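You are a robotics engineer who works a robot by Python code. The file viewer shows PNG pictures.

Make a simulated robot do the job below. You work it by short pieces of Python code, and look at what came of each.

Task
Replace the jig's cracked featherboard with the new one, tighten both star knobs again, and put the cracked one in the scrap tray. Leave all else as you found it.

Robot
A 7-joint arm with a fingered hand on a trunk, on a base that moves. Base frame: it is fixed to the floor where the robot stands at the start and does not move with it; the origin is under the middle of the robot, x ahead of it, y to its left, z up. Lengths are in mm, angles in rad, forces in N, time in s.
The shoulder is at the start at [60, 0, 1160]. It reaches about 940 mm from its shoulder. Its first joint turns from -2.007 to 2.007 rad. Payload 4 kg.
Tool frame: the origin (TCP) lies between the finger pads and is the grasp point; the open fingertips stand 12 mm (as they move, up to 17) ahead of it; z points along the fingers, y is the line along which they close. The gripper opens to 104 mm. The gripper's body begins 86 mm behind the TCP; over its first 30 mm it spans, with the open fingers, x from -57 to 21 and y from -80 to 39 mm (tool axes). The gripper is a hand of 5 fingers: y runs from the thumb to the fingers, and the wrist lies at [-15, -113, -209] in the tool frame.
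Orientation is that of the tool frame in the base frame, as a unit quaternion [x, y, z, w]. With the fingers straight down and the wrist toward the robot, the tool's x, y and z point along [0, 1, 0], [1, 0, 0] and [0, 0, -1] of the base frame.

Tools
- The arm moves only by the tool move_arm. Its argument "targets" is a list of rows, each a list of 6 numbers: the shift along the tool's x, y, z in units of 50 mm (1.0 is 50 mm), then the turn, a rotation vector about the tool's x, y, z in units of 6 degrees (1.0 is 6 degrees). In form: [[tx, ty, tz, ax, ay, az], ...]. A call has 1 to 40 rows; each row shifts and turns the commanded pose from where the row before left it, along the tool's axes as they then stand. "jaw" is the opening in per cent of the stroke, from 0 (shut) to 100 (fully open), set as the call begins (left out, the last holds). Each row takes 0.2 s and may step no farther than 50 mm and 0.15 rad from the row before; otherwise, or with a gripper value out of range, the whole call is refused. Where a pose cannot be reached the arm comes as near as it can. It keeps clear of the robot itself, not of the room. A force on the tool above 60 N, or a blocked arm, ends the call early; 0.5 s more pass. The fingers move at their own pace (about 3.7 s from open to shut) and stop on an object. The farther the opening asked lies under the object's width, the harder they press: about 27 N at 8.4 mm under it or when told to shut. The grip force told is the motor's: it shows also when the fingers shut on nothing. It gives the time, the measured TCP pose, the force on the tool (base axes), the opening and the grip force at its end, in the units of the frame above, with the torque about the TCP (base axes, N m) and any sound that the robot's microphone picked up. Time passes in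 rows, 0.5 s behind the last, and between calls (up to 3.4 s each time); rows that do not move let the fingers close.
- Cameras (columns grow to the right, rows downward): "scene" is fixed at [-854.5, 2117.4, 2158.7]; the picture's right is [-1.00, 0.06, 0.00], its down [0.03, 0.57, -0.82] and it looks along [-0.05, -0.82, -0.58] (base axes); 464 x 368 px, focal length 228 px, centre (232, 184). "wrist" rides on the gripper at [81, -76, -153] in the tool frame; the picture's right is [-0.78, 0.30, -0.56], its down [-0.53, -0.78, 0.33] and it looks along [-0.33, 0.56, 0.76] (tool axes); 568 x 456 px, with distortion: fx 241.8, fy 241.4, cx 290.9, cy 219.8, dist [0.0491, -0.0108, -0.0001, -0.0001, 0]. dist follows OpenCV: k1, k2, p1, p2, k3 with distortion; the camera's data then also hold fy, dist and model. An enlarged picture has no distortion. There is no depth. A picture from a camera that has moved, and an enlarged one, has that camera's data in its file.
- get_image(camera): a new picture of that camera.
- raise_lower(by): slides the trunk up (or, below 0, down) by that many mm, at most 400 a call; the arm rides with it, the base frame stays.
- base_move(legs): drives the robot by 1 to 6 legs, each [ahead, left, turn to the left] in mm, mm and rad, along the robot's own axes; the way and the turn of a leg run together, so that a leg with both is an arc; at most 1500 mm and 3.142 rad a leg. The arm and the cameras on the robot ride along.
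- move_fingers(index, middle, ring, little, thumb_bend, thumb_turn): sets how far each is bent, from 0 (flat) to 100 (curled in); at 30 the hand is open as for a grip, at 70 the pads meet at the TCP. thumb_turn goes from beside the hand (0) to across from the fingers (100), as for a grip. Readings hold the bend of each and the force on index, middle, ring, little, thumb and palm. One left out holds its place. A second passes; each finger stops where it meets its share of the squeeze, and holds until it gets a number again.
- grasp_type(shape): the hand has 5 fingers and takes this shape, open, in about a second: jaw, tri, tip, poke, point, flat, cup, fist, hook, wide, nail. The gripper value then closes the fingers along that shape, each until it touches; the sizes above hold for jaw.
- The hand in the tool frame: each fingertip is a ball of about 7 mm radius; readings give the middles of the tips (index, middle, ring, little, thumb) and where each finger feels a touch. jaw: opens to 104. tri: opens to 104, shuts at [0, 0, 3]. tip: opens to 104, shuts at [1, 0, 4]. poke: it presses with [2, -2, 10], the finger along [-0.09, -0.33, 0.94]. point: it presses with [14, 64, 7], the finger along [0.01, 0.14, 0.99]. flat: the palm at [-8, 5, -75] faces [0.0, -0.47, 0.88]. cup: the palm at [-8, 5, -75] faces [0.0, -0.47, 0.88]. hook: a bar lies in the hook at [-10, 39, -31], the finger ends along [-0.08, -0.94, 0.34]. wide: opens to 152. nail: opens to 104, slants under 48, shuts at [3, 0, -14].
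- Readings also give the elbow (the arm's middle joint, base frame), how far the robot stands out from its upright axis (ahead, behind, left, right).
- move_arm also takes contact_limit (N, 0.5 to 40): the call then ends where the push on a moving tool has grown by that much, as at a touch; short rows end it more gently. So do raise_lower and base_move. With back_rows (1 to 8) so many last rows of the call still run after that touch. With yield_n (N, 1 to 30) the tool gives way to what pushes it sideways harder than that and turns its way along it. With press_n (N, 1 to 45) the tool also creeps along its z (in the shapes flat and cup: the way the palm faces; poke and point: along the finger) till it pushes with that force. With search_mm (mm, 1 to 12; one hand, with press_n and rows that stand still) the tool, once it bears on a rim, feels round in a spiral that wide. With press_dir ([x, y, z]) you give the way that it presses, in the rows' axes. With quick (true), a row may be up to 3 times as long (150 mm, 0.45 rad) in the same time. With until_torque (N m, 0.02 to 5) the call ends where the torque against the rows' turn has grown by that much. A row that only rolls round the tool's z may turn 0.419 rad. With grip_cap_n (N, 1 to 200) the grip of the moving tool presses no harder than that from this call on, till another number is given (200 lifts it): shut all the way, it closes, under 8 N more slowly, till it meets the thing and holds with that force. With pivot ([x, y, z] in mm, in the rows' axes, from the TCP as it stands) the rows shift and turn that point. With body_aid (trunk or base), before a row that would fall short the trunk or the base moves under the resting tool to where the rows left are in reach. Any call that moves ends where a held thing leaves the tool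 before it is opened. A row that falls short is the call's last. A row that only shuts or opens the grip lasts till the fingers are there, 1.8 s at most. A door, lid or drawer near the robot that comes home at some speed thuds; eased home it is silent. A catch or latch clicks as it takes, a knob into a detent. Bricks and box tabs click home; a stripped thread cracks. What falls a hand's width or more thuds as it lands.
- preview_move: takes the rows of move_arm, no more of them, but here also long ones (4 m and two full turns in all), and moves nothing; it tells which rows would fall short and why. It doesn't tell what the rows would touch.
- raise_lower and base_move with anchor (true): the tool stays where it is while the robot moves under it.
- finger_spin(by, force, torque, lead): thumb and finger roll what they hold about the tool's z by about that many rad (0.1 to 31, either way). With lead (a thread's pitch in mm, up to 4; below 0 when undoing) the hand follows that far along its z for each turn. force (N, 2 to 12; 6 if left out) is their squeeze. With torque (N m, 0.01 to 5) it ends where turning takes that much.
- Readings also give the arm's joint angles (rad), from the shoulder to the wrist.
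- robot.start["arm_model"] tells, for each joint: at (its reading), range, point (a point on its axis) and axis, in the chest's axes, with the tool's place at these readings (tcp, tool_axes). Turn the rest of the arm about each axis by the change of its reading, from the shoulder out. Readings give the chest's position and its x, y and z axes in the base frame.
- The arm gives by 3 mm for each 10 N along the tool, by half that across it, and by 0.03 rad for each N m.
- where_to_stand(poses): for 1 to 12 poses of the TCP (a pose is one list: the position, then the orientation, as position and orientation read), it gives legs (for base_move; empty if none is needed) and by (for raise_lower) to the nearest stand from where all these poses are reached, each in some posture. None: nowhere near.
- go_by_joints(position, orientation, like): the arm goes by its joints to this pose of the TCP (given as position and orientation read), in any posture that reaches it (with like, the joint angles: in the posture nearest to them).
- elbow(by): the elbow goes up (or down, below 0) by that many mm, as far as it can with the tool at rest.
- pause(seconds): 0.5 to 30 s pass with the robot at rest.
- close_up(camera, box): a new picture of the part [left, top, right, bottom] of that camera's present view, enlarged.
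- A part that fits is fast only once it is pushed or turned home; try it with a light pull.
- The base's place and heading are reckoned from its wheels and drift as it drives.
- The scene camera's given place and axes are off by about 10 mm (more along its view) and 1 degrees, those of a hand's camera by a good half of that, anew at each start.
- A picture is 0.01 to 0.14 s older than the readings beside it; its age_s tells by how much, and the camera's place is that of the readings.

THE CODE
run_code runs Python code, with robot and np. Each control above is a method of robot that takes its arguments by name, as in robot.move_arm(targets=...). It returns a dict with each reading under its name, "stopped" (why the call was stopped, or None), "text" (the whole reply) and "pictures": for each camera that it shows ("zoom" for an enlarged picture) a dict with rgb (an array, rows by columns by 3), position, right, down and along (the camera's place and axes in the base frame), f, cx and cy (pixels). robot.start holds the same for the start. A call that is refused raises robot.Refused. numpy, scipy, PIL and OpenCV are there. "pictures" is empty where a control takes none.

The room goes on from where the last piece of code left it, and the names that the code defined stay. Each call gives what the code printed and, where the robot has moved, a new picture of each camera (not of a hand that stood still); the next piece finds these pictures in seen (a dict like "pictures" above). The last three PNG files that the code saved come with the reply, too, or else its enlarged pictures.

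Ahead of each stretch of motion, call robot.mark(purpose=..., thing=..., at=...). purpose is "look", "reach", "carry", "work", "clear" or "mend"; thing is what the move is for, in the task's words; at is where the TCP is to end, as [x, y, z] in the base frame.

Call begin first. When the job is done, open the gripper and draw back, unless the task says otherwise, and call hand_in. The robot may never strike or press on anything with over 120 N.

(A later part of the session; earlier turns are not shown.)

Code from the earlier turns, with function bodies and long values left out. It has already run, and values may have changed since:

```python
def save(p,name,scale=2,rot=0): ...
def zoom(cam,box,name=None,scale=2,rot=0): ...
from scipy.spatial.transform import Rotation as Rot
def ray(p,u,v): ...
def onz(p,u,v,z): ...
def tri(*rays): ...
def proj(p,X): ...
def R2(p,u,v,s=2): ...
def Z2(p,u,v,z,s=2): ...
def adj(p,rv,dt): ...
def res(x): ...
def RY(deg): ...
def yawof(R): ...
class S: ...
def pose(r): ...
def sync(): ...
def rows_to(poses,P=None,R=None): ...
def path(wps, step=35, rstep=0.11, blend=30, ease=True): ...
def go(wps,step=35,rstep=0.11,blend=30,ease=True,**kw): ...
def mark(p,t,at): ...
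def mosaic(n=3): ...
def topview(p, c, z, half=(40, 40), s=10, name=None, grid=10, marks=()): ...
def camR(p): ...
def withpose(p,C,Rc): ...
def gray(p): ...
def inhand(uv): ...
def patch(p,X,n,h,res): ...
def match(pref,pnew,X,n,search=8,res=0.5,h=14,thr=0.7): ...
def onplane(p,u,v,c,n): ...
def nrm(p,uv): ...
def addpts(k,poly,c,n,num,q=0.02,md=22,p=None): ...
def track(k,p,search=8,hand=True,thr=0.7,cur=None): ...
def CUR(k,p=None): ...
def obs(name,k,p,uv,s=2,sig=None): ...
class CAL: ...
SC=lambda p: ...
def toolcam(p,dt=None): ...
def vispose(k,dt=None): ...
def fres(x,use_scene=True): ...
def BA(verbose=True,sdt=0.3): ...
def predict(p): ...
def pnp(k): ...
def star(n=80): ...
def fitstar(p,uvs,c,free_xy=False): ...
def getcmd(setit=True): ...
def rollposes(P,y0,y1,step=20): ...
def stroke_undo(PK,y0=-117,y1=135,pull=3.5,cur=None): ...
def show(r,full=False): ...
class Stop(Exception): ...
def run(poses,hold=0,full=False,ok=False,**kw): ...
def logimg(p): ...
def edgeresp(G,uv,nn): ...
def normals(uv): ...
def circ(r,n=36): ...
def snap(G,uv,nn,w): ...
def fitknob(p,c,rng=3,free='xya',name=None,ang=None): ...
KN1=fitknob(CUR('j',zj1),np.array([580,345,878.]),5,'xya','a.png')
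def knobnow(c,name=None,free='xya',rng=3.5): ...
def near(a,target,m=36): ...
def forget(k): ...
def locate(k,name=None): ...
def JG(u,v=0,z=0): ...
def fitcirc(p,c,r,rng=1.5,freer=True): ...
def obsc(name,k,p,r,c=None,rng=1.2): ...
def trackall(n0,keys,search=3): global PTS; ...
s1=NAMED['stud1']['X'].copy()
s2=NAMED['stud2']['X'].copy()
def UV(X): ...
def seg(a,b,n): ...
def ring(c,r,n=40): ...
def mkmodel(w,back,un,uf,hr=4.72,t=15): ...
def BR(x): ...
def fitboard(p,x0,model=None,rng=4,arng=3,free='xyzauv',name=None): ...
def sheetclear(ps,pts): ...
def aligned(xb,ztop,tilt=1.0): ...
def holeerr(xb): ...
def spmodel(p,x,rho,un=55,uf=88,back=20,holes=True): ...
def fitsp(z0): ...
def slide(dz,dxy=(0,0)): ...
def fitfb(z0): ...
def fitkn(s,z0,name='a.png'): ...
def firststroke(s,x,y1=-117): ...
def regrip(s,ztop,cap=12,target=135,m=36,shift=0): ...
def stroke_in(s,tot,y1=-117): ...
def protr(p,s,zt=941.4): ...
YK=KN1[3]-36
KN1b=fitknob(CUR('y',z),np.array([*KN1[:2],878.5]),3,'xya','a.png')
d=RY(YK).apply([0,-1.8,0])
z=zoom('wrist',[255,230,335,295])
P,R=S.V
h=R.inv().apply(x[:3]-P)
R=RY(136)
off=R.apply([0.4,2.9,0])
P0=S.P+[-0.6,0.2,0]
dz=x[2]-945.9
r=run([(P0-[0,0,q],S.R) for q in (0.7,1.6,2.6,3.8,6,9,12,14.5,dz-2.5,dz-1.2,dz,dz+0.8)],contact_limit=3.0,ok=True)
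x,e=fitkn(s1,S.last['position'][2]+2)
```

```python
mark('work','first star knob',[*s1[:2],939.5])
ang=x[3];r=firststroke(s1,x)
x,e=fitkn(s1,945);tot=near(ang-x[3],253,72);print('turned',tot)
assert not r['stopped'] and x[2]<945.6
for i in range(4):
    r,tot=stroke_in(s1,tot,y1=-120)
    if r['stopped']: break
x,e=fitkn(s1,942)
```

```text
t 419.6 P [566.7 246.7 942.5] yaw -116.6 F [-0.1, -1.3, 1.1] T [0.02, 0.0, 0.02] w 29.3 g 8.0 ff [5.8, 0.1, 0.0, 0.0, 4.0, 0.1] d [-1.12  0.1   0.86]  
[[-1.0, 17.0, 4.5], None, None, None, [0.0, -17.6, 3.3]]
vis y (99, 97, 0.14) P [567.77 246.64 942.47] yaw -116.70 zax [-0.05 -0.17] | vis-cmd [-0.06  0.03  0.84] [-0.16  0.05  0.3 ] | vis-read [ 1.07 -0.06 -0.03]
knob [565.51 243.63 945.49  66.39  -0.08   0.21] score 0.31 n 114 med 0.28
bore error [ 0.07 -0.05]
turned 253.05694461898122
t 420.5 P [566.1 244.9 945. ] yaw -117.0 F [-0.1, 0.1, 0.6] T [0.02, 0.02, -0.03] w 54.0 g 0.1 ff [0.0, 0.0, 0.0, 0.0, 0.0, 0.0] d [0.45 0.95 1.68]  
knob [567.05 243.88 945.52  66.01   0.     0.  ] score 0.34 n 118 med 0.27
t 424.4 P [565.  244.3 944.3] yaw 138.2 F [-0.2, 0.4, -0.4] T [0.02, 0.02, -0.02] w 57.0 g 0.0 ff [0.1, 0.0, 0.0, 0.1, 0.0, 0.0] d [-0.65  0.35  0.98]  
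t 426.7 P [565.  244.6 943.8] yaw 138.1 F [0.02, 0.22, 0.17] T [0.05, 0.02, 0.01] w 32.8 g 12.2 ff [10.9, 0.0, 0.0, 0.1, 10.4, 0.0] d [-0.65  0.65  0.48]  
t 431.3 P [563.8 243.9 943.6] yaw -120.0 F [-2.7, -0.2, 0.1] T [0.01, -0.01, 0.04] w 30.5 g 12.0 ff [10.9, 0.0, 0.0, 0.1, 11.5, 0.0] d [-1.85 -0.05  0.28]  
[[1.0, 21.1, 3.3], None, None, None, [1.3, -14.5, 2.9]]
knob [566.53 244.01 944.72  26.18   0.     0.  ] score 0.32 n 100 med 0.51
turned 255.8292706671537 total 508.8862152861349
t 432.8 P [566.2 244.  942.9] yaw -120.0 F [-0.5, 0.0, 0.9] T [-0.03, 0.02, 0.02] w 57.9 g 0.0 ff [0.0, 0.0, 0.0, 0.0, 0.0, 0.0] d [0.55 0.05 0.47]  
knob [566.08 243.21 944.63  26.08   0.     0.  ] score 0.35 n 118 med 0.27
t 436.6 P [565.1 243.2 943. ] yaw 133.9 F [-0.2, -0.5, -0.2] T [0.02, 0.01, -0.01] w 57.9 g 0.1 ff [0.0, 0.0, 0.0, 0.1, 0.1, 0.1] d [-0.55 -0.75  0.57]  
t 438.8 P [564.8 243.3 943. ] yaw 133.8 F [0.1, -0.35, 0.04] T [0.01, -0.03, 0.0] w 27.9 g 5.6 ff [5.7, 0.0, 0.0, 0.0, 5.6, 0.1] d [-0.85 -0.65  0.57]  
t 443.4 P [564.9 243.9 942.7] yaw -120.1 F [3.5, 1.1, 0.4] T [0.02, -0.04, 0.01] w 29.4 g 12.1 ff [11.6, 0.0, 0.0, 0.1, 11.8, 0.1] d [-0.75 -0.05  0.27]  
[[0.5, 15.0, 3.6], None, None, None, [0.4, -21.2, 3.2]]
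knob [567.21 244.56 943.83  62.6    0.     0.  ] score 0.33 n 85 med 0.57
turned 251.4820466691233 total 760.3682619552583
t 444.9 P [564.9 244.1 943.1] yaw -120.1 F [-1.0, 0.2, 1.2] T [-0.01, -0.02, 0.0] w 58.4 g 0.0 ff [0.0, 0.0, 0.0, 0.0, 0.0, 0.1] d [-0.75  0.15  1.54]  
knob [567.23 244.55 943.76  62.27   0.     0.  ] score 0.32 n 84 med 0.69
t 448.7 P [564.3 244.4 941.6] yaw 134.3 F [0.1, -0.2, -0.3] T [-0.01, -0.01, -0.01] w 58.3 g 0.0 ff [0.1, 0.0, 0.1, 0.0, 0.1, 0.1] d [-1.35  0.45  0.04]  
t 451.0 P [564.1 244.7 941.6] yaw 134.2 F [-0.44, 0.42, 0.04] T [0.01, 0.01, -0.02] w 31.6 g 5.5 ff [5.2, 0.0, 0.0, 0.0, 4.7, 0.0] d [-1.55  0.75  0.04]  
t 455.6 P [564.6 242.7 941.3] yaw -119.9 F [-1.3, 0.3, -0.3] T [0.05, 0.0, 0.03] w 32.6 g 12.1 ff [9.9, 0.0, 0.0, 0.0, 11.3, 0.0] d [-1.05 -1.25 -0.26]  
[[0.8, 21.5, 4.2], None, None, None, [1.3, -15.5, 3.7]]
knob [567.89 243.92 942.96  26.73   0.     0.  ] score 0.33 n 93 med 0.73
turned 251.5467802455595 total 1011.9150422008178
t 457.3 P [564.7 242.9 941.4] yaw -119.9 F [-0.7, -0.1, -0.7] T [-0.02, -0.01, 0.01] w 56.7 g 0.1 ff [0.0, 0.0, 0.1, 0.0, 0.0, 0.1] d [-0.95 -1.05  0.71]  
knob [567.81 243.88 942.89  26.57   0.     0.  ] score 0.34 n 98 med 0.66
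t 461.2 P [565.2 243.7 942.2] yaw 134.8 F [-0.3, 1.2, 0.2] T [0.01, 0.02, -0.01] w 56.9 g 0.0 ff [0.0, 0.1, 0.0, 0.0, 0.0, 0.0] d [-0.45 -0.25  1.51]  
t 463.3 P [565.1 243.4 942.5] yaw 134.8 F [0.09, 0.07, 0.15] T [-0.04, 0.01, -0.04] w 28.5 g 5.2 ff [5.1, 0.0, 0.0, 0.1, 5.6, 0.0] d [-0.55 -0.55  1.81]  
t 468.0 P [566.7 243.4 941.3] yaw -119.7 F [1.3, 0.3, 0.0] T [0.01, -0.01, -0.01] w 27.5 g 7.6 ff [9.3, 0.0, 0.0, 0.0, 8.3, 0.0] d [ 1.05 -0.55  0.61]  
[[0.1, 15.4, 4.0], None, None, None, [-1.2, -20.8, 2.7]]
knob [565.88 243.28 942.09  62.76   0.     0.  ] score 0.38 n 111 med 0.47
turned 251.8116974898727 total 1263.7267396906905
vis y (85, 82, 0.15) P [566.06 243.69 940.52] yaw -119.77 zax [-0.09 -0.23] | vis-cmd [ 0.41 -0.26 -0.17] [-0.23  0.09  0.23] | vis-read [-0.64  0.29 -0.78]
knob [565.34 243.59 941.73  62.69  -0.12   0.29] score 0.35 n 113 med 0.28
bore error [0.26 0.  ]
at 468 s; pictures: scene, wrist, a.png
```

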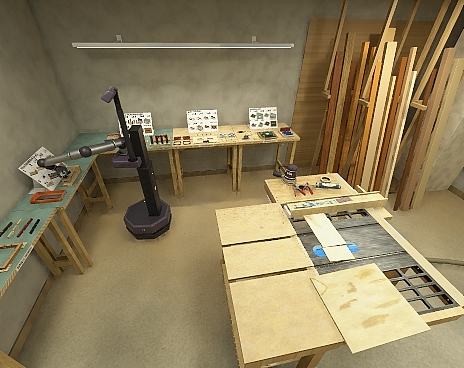

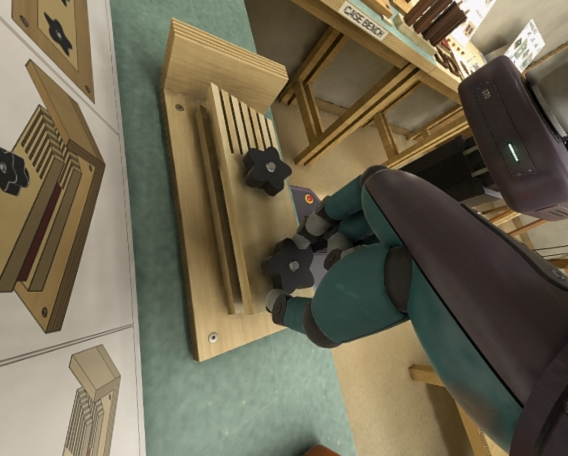

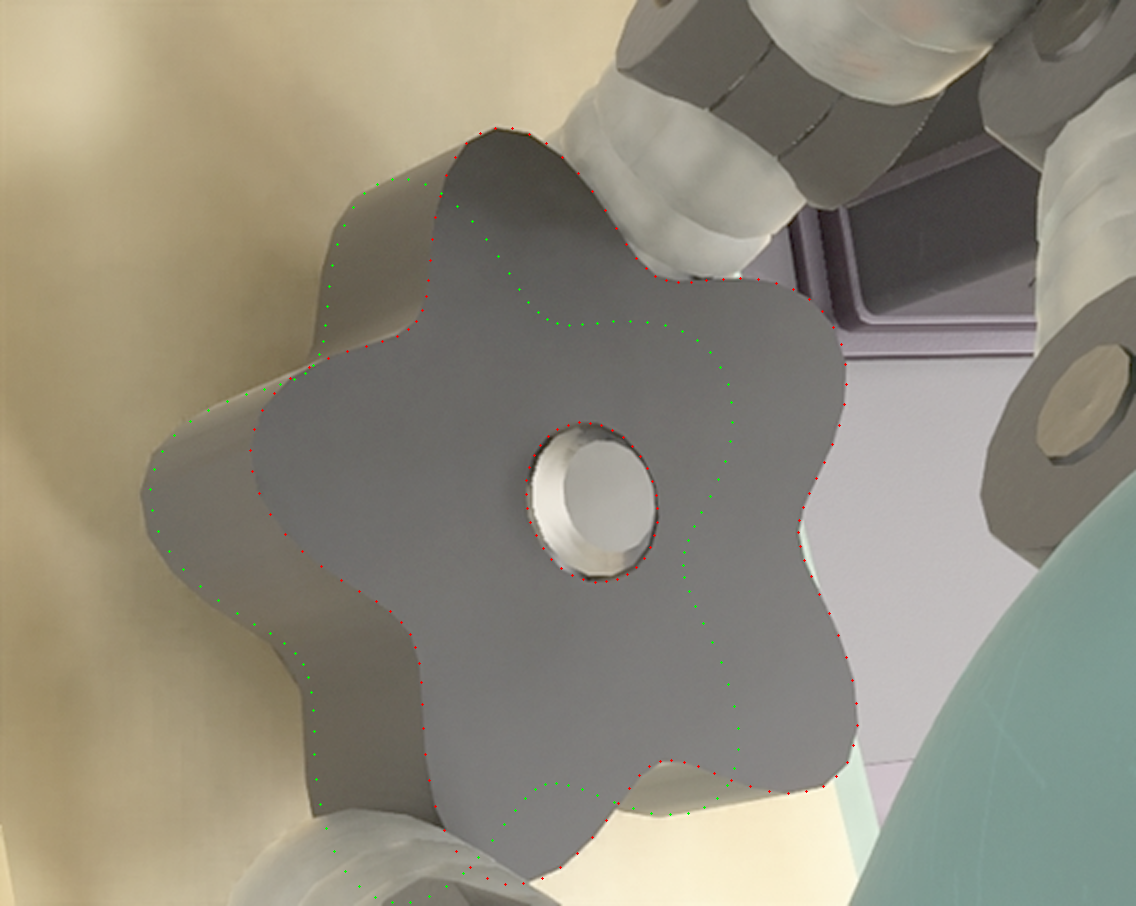

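```python
PK,y0,a=regrip(s1,941.6,cap=25)
ys=[y0-q for q in (4,12,24,38,52,66,80,94,108,122,136,150,162,172,180,187)]+list(np.arange(y0-192,-124,-4.0))[:24]
r=run([(PK,RY(y)) for y in ys],until_torque=0.22,ok=True);print(r['touch'])
if r['stopped']: getcmd()
x,e=fitkn(s1,941.2);d=near(a-x[3],y0-yawof(pose(r)[1]),72);print(d,tot+d);protr(CUR('y',S.z),s1)
```

```text
t 468.9 P [565.2 244.  940. ] yaw -119.7 F [0.4, 0.6, 0.4] T [0.02, 0.0, 0.0] w 55.9 g 0.0 ff [0.0, 0.1, 0.0, 0.0, 0.1, 0.0] d [-0.45  0.05  0.6 ]  
knob [567.42 242.98 941.6   62.83   0.     0.  ] score 0.35 n 118 med 0.26
t 472.9 P [564.9 243.6 939.9] yaw 135.0 F [0.2, 0.9, 0.3] T [-0.01, 0.01, 0.06] w 58.0 g 0.1 ff [0.1, 0.0, 0.1, 0.0, 0.0, 0.1] d [-0.75 -0.35  0.5 ]  
t 475.2 P [565.4 243.4 939.7] yaw 135.0 F [-0.42, 0.59, 0.13] T [0.04, 0.0, 0.01] w 30.7 g 14.4 ff [17.3, 0.0, 0.0, 0.1, 17.8, 0.0] d [-0.25 -0.55  0.3 ]  
t 483.5 P [561.6 247.4 939. ] yaw -120.9 F [-4.2, 3.6, -0.5] T [-0.01, -0.02, -0.01] w 24.0 g 25.1 ff [21.4, 0.0, 0.0, 0.1, 20.7, 0.1] d [-4.05  3.45 -0.4 ]  
[[0.9, 15.2, 3.8], None, None, None, [0.5, -13.1, 2.0]]
vis y (75, 74, 0.1) P [562.54 246.39 938.91] yaw -120.86 zax [-0.3  -0.31] | vis-cmd [-3.11  2.44 -0.49] [-0.31  0.3   0.32] | vis-read [ 0.94 -1.01 -0.09]
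knob [565.19 243.5  940.69  35.95   0.21   0.32] score 0.36 n 104 med 0.30
bore error [ 0.42 -0.03]
242.8776536667978 1506.6043933574883
knob [565.7  243.66 941.4   36.     0.     0.  ] score 0.35 n 102 med 0.29
   protrusion 2.442 angle 36.0 (np.float64(3.0), 60, 0.23)
at 484 s; pictures: scene, wrist, a.png
```

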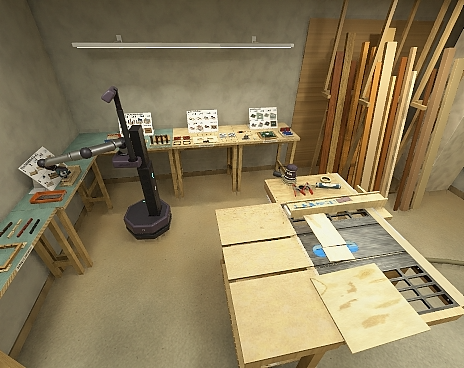

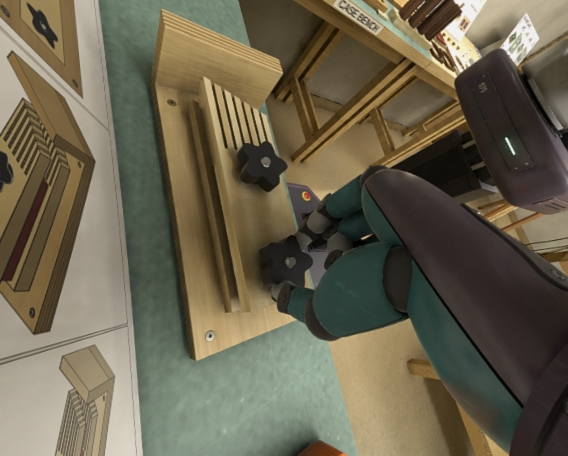

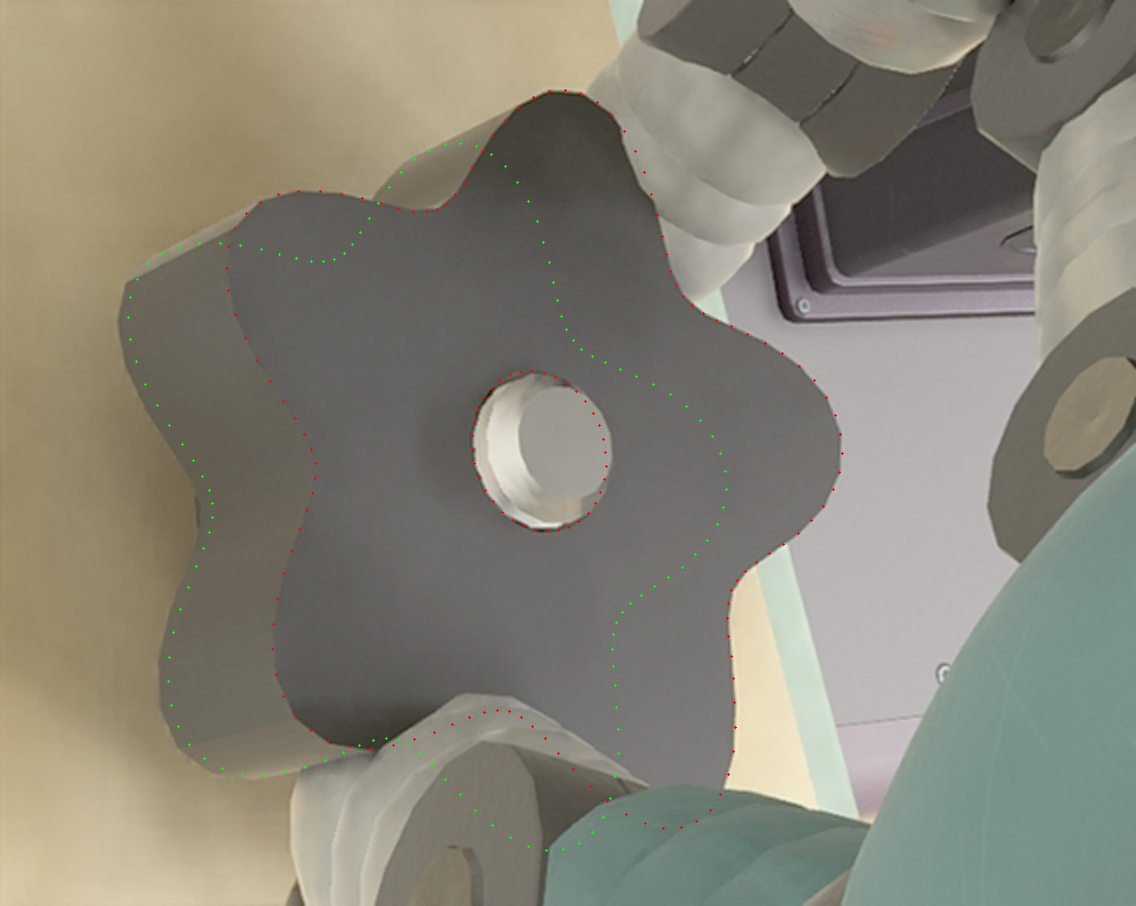

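```python
Pc=S.P+[-1.2,1.0,0]
r=run([(Pc,Rot.from_euler('z',-q,degrees=True)*S.R) for q in (1.5,3,4.5,6,7.5,9,10.5,12,13.5,15)],until_torque=0.2,ok=True);print(r['touch'],r['joint angles'])
if r['stopped']: getcmd()
x,e=fitkn(s1,941.2);protr(CUR('y',S.z),s1)
```

```text
t 486.0 P [561.7 247.8 939.1] yaw -135.4 F [-4.7, 6.0, -1.0] T [-0.01, 0.04, 0.05] w 22.8 g 25.0 ff [23.1, 0.0, 0.0, 0.0, 26.3, 0.0] d [-2.75  2.85 -0.3 ]  
[[3.3, 15.3, 3.5], None, None, None, [-0.4, -13.2, 1.5]] [-0.833, 1.461, -1.185, 0.654, 0.845, 1.983, 2.541]
vis y (39, 38, 0.14) P [561.99 247.67 938.84] yaw -135.36 zax [-0.38 -0.17] | vis-cmd [-2.46  2.72 -0.56] [-0.16  0.38  0.81] | vis-read [ 0.29 -0.13 -0.26]
knob [565.08 243.61 940.59  40.01   0.14   0.39] score 0.31 n 111 med 0.48
bore error [ 0.55 -0.11]
knob [565.67 243.61 941.4   40.02   0.     0.  ] score 0.33 n 107 med 0.48
   protrusion 2.408 angle 40.0 (np.float64(2.99), 59, 0.21)
at 486 s; pictures: scene, wrist, a.png
```

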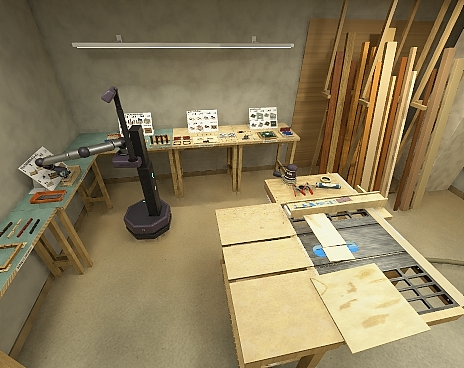

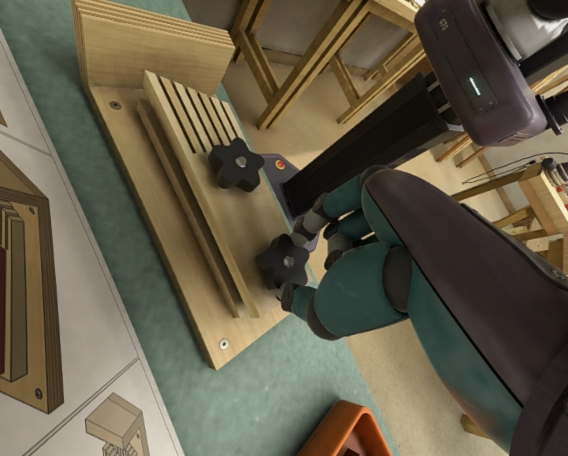

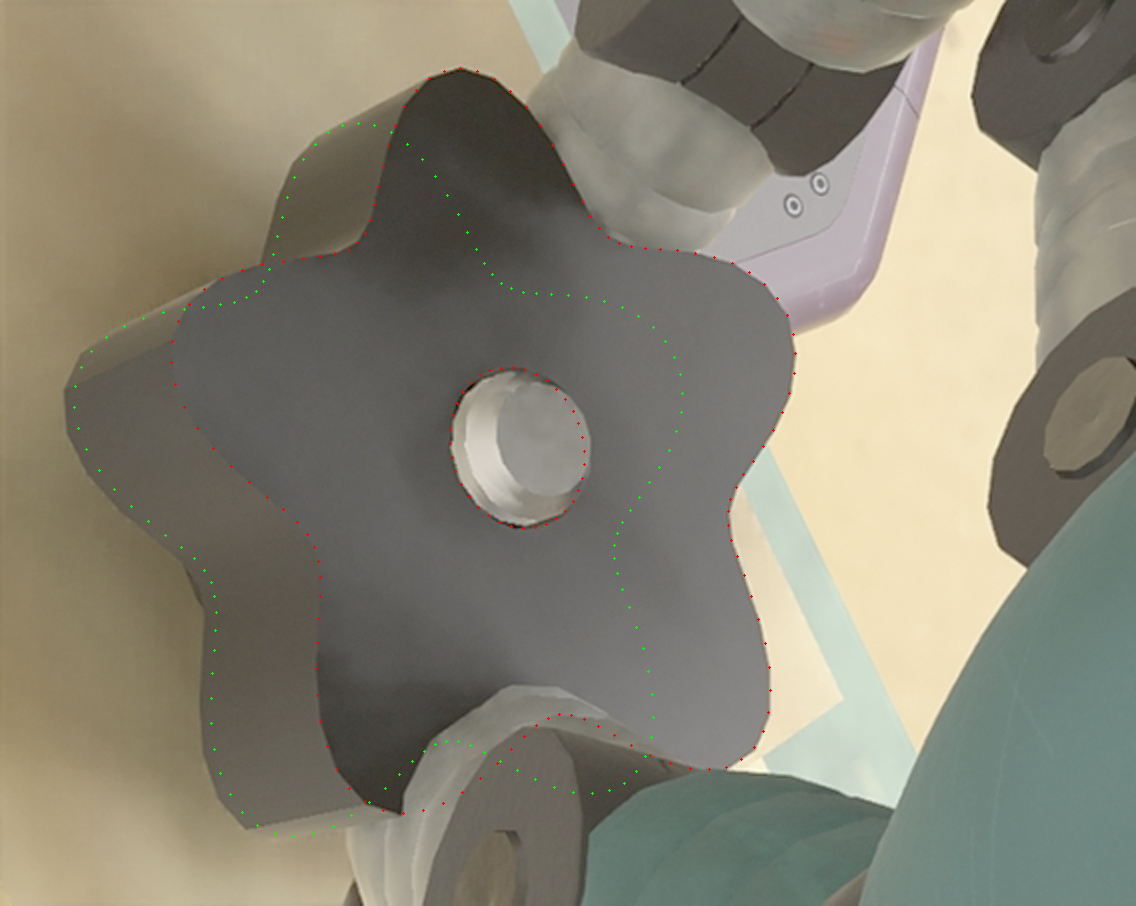

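```python
mark('mend','first star knob',[*s1[:2],939.4])
Pm=np.array([562.6,247.2,939.4])
r=run([(Pm,S.R)],jaw=56,hold=2);assert r['grip_force']<1
x,e=fitkn(s1,941.2,'b.png')
y0=near(x[3]+9,-30,72);cur=yawof(S.R)
r=run(path([(PK,RY(cur+21))],rstep=0.125,ease=False)+rollposes(PK,cur+21,y0,18))
r=run([],hold=3,jaw=0,grip_cap_n=25);print(r['touch'])
x,e=fitkn(s1,941.2)
```

```text
t 487.2 P [561.  245.1 940.2] yaw -135.8 F [-0.62, 0.66, -0.22] T [0.01, 0.0, -0.01] w 60.3 g 0.0 ff [0.1, 0.1, 0.1, 0.0, 0.1, 0.0] d [-1.6 -2.1  0.8]  
vis y (40, 39, 0.2) P [562.58 246.09 939.09] yaw -135.78 zax [-0.09 -0.14] | vis-cmd [-0.02 -1.11 -0.31] [-0.14  0.09  0.39] | vis-read [ 1.58  0.99 -1.11]
knob [565.49 243.58 941.25  39.56   0.12   0.03] score 0.35 n 117 med 0.26
bore error [ 0.02 -0.08]
t 490.0 P [564.7 244.2 938.9] yaw -23.1 F [-0.5, 0.1, 0.2] T [0.0, -0.05, -0.02] w 60.4 g 0.0 ff [0.0, 0.0, 0.1, 0.0, 0.0, 0.0] d [-0.95  0.25 -0.5 ]  
t 492.7 P [566.4 247.4 939. ] yaw -23.0 F [1.09, 0.83, 0.07] T [0.03, -0.02, 0.06] w 26.4 g 25.2 ff [24.8, 0.0, 0.0, 0.1, 20.5, 0.0] d [ 0.75  3.45 -0.4 ]  
[[1.6, 14.3, 3.8], None, None, None, [-0.5, -13.4, 1.9]]
vis y (123, 122, 0.13) P [565.99 247.39 938.63] yaw -22.97 zax [ 0.15 -0.08] | vis-cmd [ 0.34  3.44 -0.77] [-0.08 -0.15  0.47] | vis-read [-0.41 -0.01 -0.37]
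knob [565.61 243.29 940.78  38.57  -0.09   0.11] score 0.35 n 99 med 0.43
bore error [-0.07  0.29]
at 493 s; pictures: scene, wrist, b.png, a.png
```

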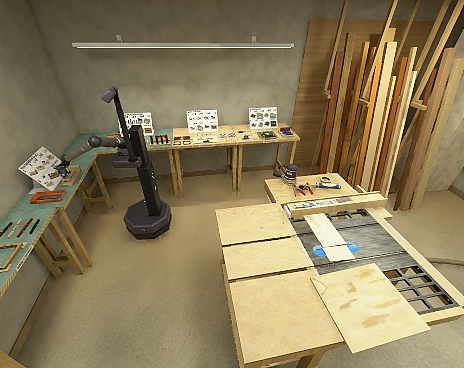

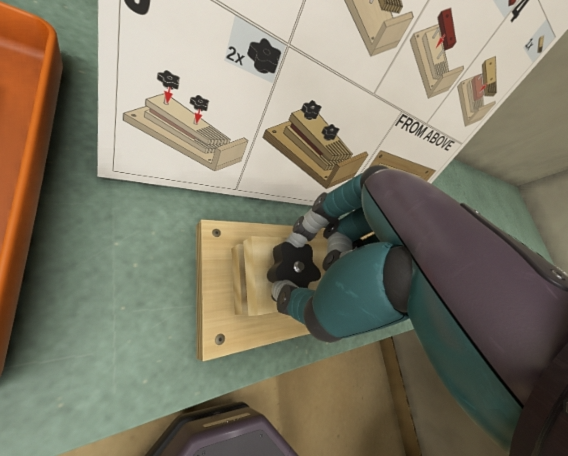

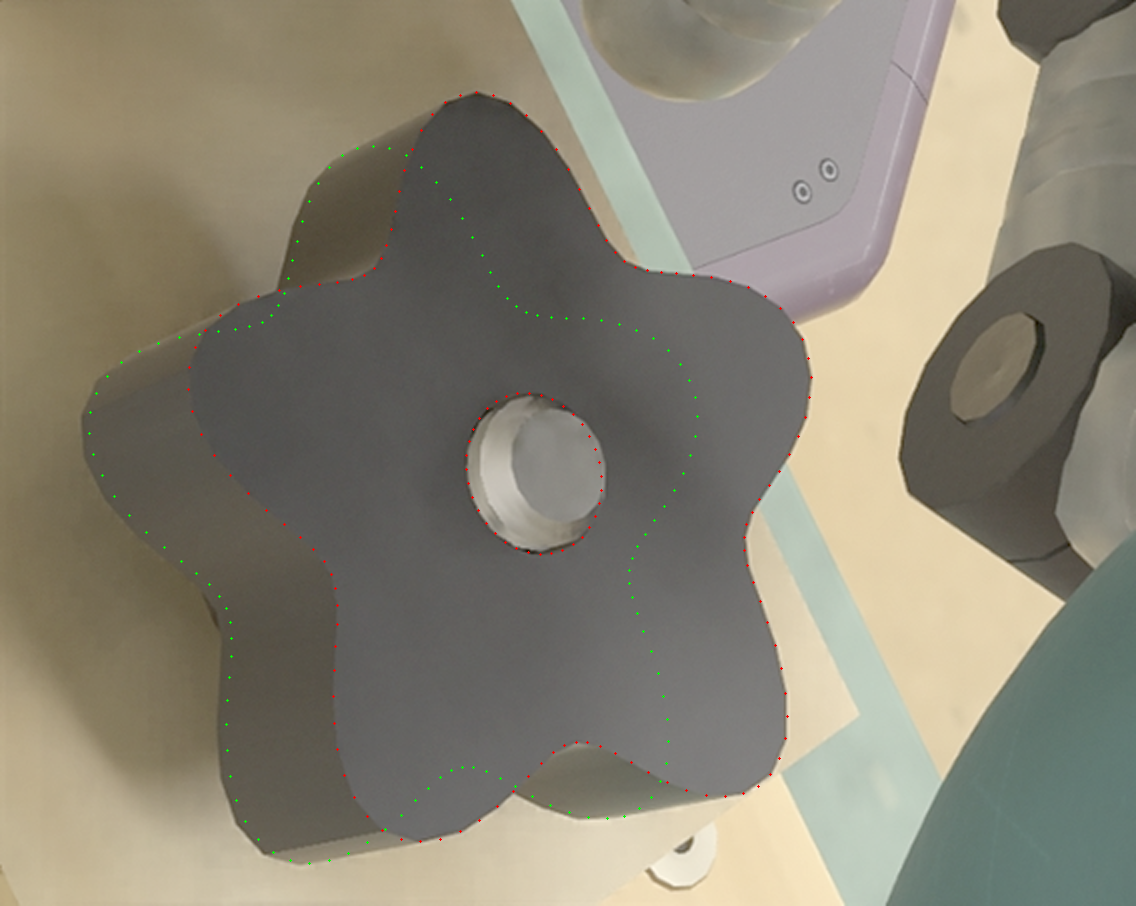

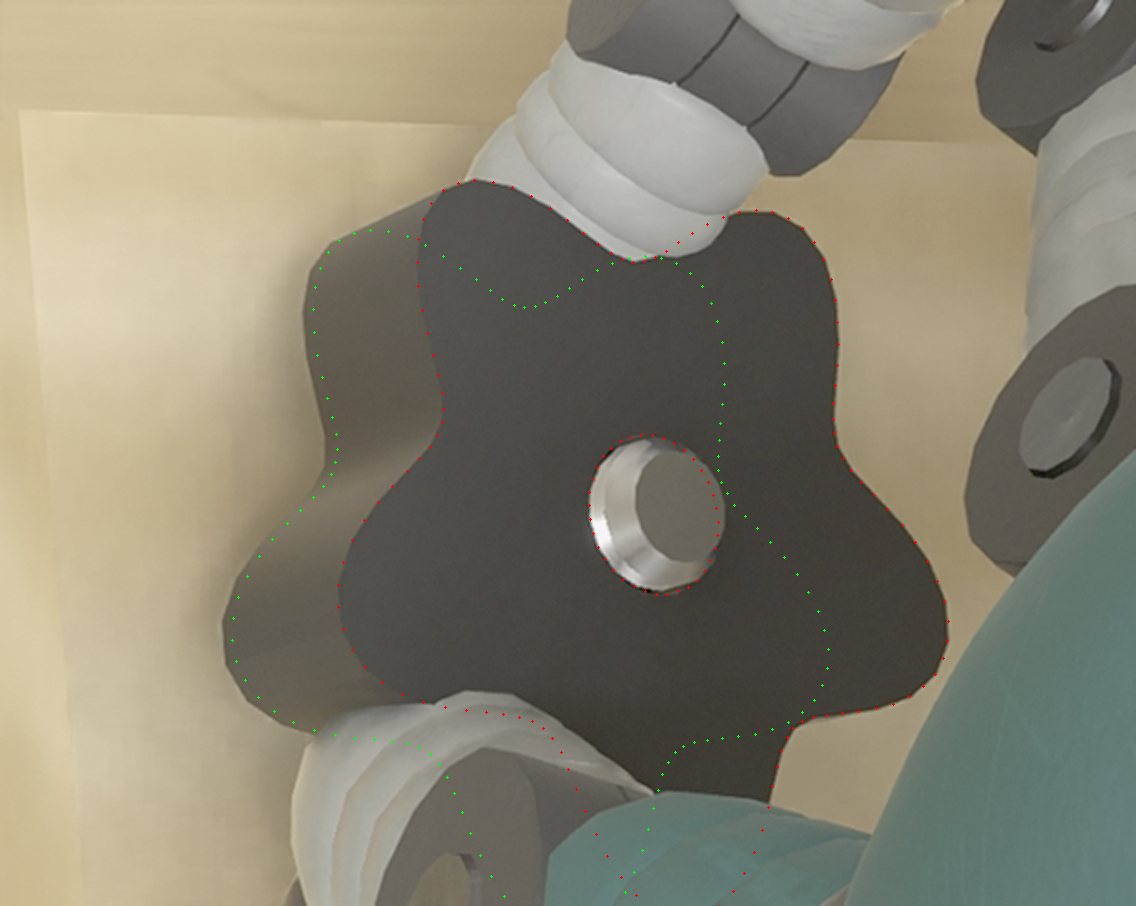

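```python
off=np.array([0.2,2.5,0]);ps=[]
for q in np.arange(2,27,2.0):
    dR=Rot.from_euler('z',-q,degrees=True);ps.append((PK+dR.apply(off)*min(1,q/4),dR*S.R))
r=run(ps,until_torque=0.18,ok=True);print(r['touch'])
if r['stopped']: getcmd()
x,e=fitkn(s1,941.2);protr(CUR('y',S.z),s1)
```

```text
t 494.7 P [567.4 250.4 939.4] yaw -30.3 F [2.2, 1.7, 0.3] T [0.02, -0.02, 0.2] w 24.3 g 24.9 ff [27.0, 0.0, 0.1, 0.0, 24.0, 0.1] d [0.48 4.29 0.  ] stopped in row 5: the torque grew by the amount asked; the commanded pose is now the measured one ['stopped in row 5: the torque grew by the amount asked; the commanded pose is now the measured one']
[[1.5, 14.3, 2.7], None, None, None, [-1.2, -14.0, 1.7]]
cmd [566.79 248.95 939.67] yaw -30.48 zax [0.38 0.24] diff to tracked [-0.14  2.84  0.27] [ 0.17 -0.41 18.96]
vis y (124, 119, 0.14) P [566.85 249.   938.88] yaw -30.51 zax [0.18 0.16] | vis-cmd [ 0.06  0.05 -0.79] [-0.08  0.2  -0.04] | vis-read [-0.55 -1.4  -0.52]
knob [565.54 243.46 941.    33.72  -0.03   0.09] score 0.32 n 98 med 0.29
bore error [-0.01  0.1 ]
knob [565.47 243.77 941.4   33.81   0.     0.  ] score 0.34 n 97 med 0.47
   protrusion 2.481 angle 33.8 (np.float64(2.98), 53, 0.23)
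at 495 s; pictures: scene, wrist, a.png
```

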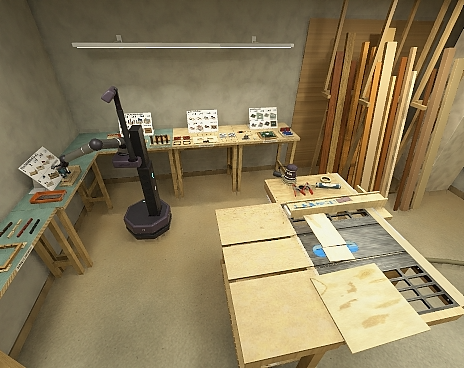

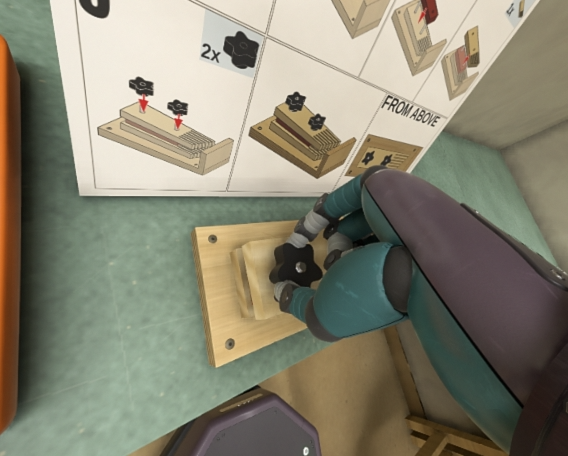

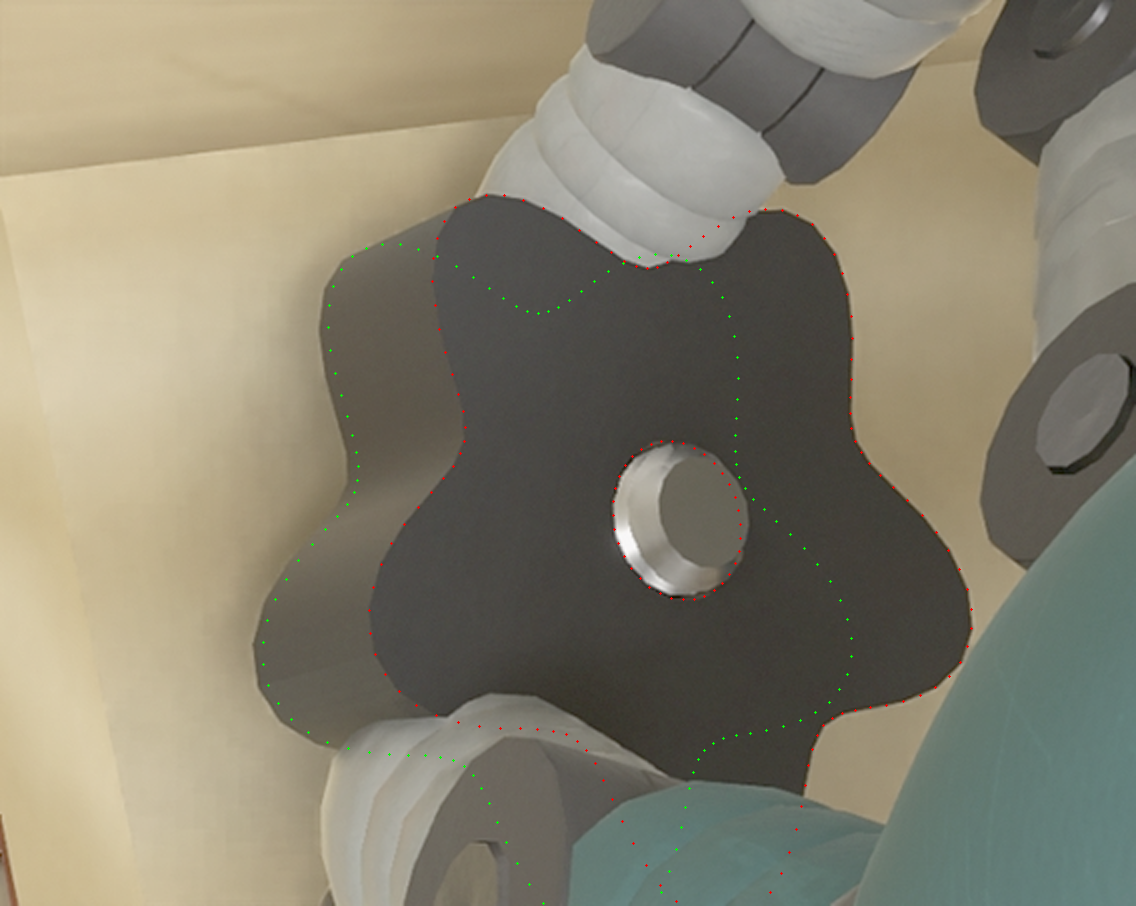

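```python
mark('clear','first star knob',[450,200,1060])
r=run([],hold=1,jaw=62);assert r['grip_force']<1
x,e=fitkn(s1,941.2);protr(CUR('y',S.z),s1)
r=go([([S.P[0]-2,S.P[1],1000],RY(-24)),([450,200,1060],RY(0))],step=28,blend=30,jaw=100,grip_cap_n=200)
locate('z','a.png')
zoom('scene',[52,152,92,190],'b.png');zoom('scene',[10,130,110,210],'c.png')
```

```text
t 496.3 P [567.1 250.2 939.5] yaw -30.7 F [0.71, 0.38, -0.39] T [-0.03, -0.01, -0.04] w 62.5 g 0.0 ff [0.0, 0.0, 0.1, 0.0, 0.0, 0.1] d [ 0.31  1.25 -0.17]  
vis y (123, 118, 0.15) P [566.58 248.85 939.02] yaw -30.70 zax [0.13 0.11] | vis-cmd [-0.21 -0.1  -0.64] [-0.13  0.25 -0.22] | vis-read [-0.52 -1.35 -0.48]
knob [565.56 243.38 941.07  34.13  -0.16   0.02] score 0.34 n 116 med 0.26
bore error [-0.05  0.22]
knob [565.52 243.63 941.4   34.16   0.     0.  ] score 0.35 n 116 med 0.26
   protrusion 2.317 angle 34.2 (np.float64(2.99), 57, 0.21)
t 498.9 P [ 447.9  200.8 1062. ] yaw -0.2 F [-0.9, 0.8, 0.2] T [-0.01, 0.0, -0.01] w 100.5 g 0.1 ff [0.0, 0.0, 0.0, 0.1, 0.1, 0.1] d [-2.1  0.8  2. ]  
vis z (168, 166, 0.09) P [ 448.52  199.88 1060.78] yaw -0.20 zax [0.15 0.04] | vis-cmd [-1.48 -0.12  0.78] [ 0.04 -0.15 -0.2 ] | vis-read [ 0.62 -0.92 -1.22]
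at 499 s; pictures: scene, wrist, a.png, b.png, c.png
```

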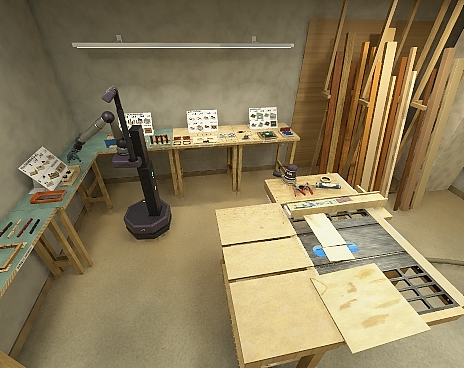

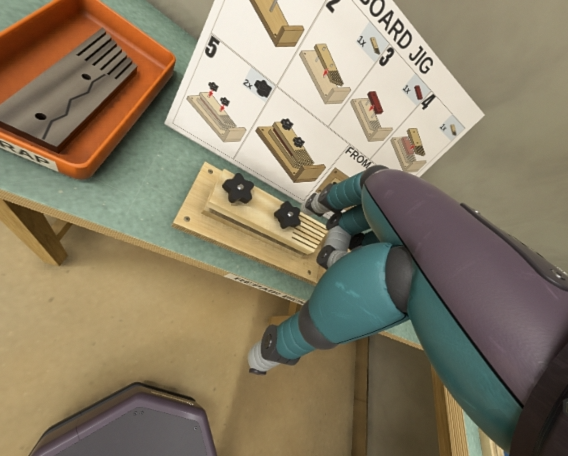

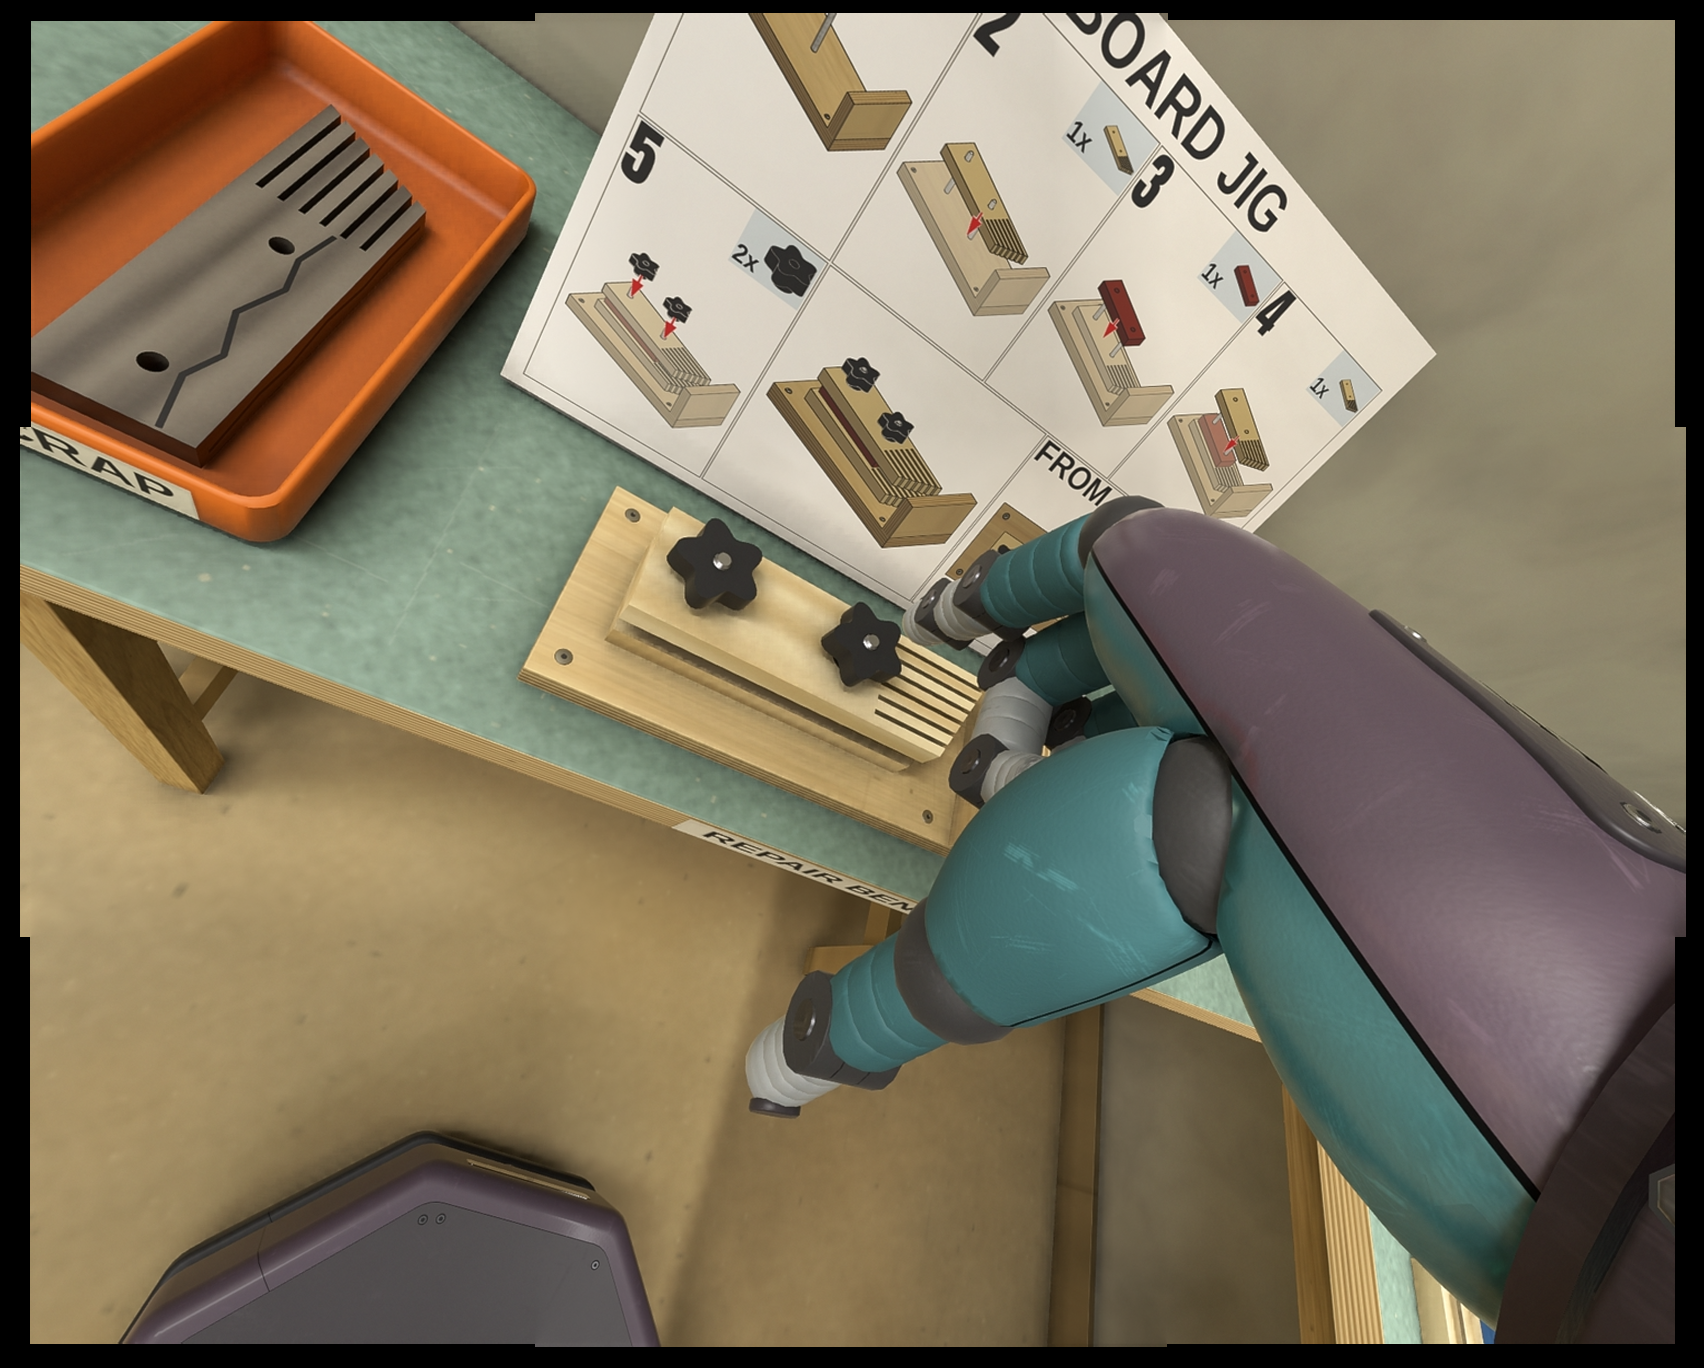

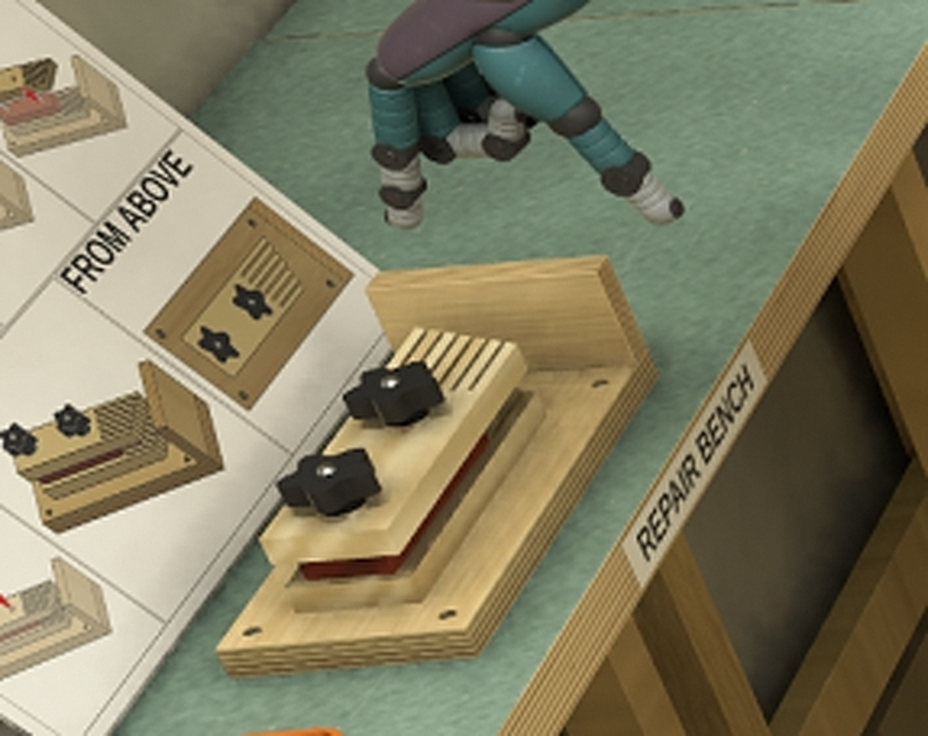

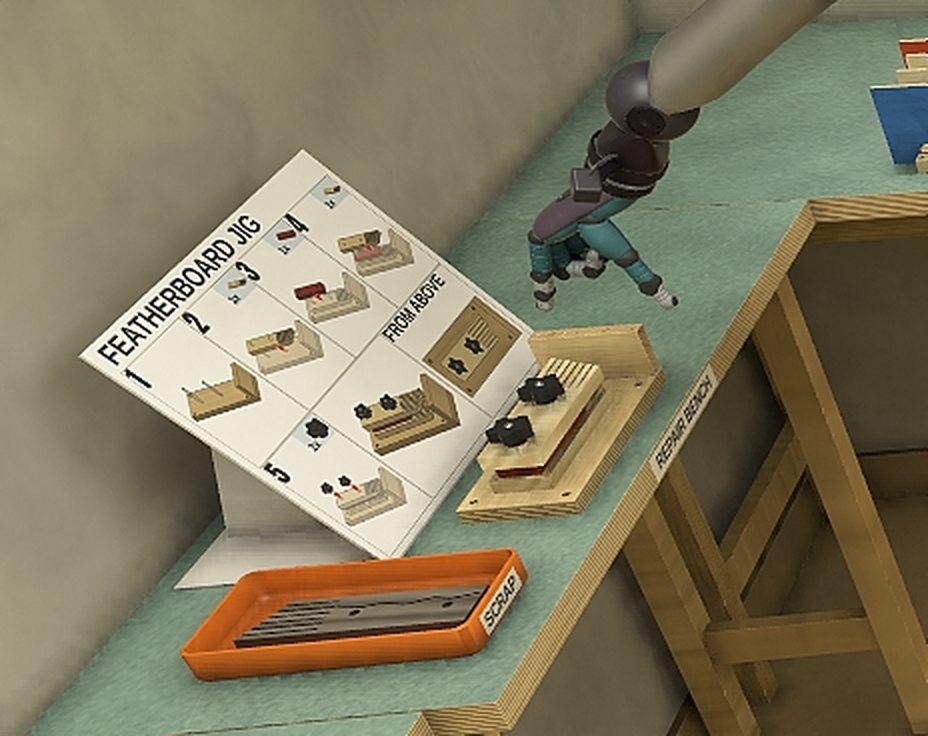

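```python
for s,n in((s1,'a.png'),(s2,'b.png')):
    u,v=proj(CUR('z'),s)[0]/3
    z=zoom('wrist',[u-30,v-24,u+30,v+24],n,1);protr(CUR('z',z),s)
known=('clock','position','orientation','ft_force','mean force','wrist_torque','width','grip_force','shape','bend','finger forces','fingertips','touch','joint angles','elbow','joints allow','trunk travel','robot x','stands out','chest ')
print([(r['clock'],l[:60]) for r in S.log for l in r['text'].splitlines() if not l.startswith(known)])
print('largest force read',max(np.linalg.norm(r['ft_force']) for r in S.log))
```

```text
knob [565.29 243.5  941.4   34.09   0.     0.  ] score 0.35 n 119 med 0.25
   protrusion 2.333 angle 34.1 (np.float64(3.01), 60, 0.24)
knob [574.87 164.06 941.4   38.74   0.     0.  ] score 0.37 n 117 med 0.25
   protrusion 2.354 angle 38.7 (np.float64(3.0), 56, 0.22)
[(37.2, 'fingers rolled: -6.283'), (37.2, 'strokes: 3'), (240.4, 'stopped in row 7: the force on the tool changed by as much a'), (299.9, 'stopped in row 16: the force on the tool changed by as much '), (318.6, 'stopped in row 14: the force on the tool changed by as much '), (391.5, 'stopped in row 36: the torque grew by the amount asked; the '), (494.7, 'stopped in row 5: the torque grew by the amount asked; the c')]
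largest force read 10.468046618161384
at 499 s; pictures: a.png, b.png
```

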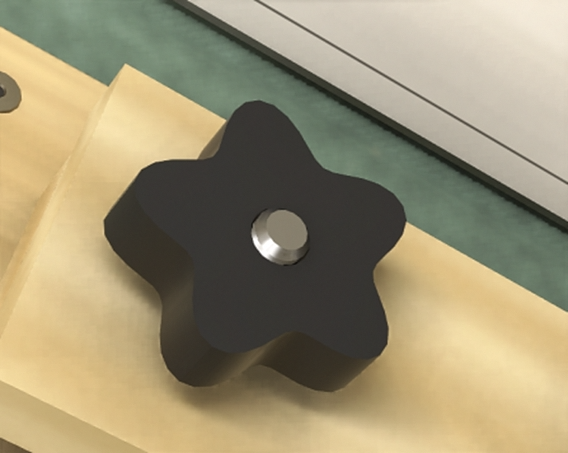

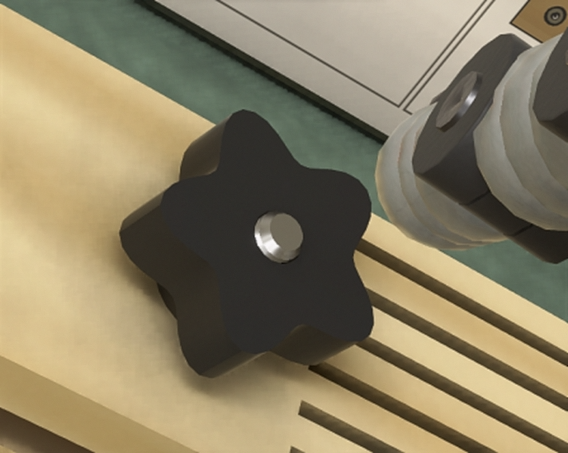

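Request:
hand_in()

```text
Handed in.
```

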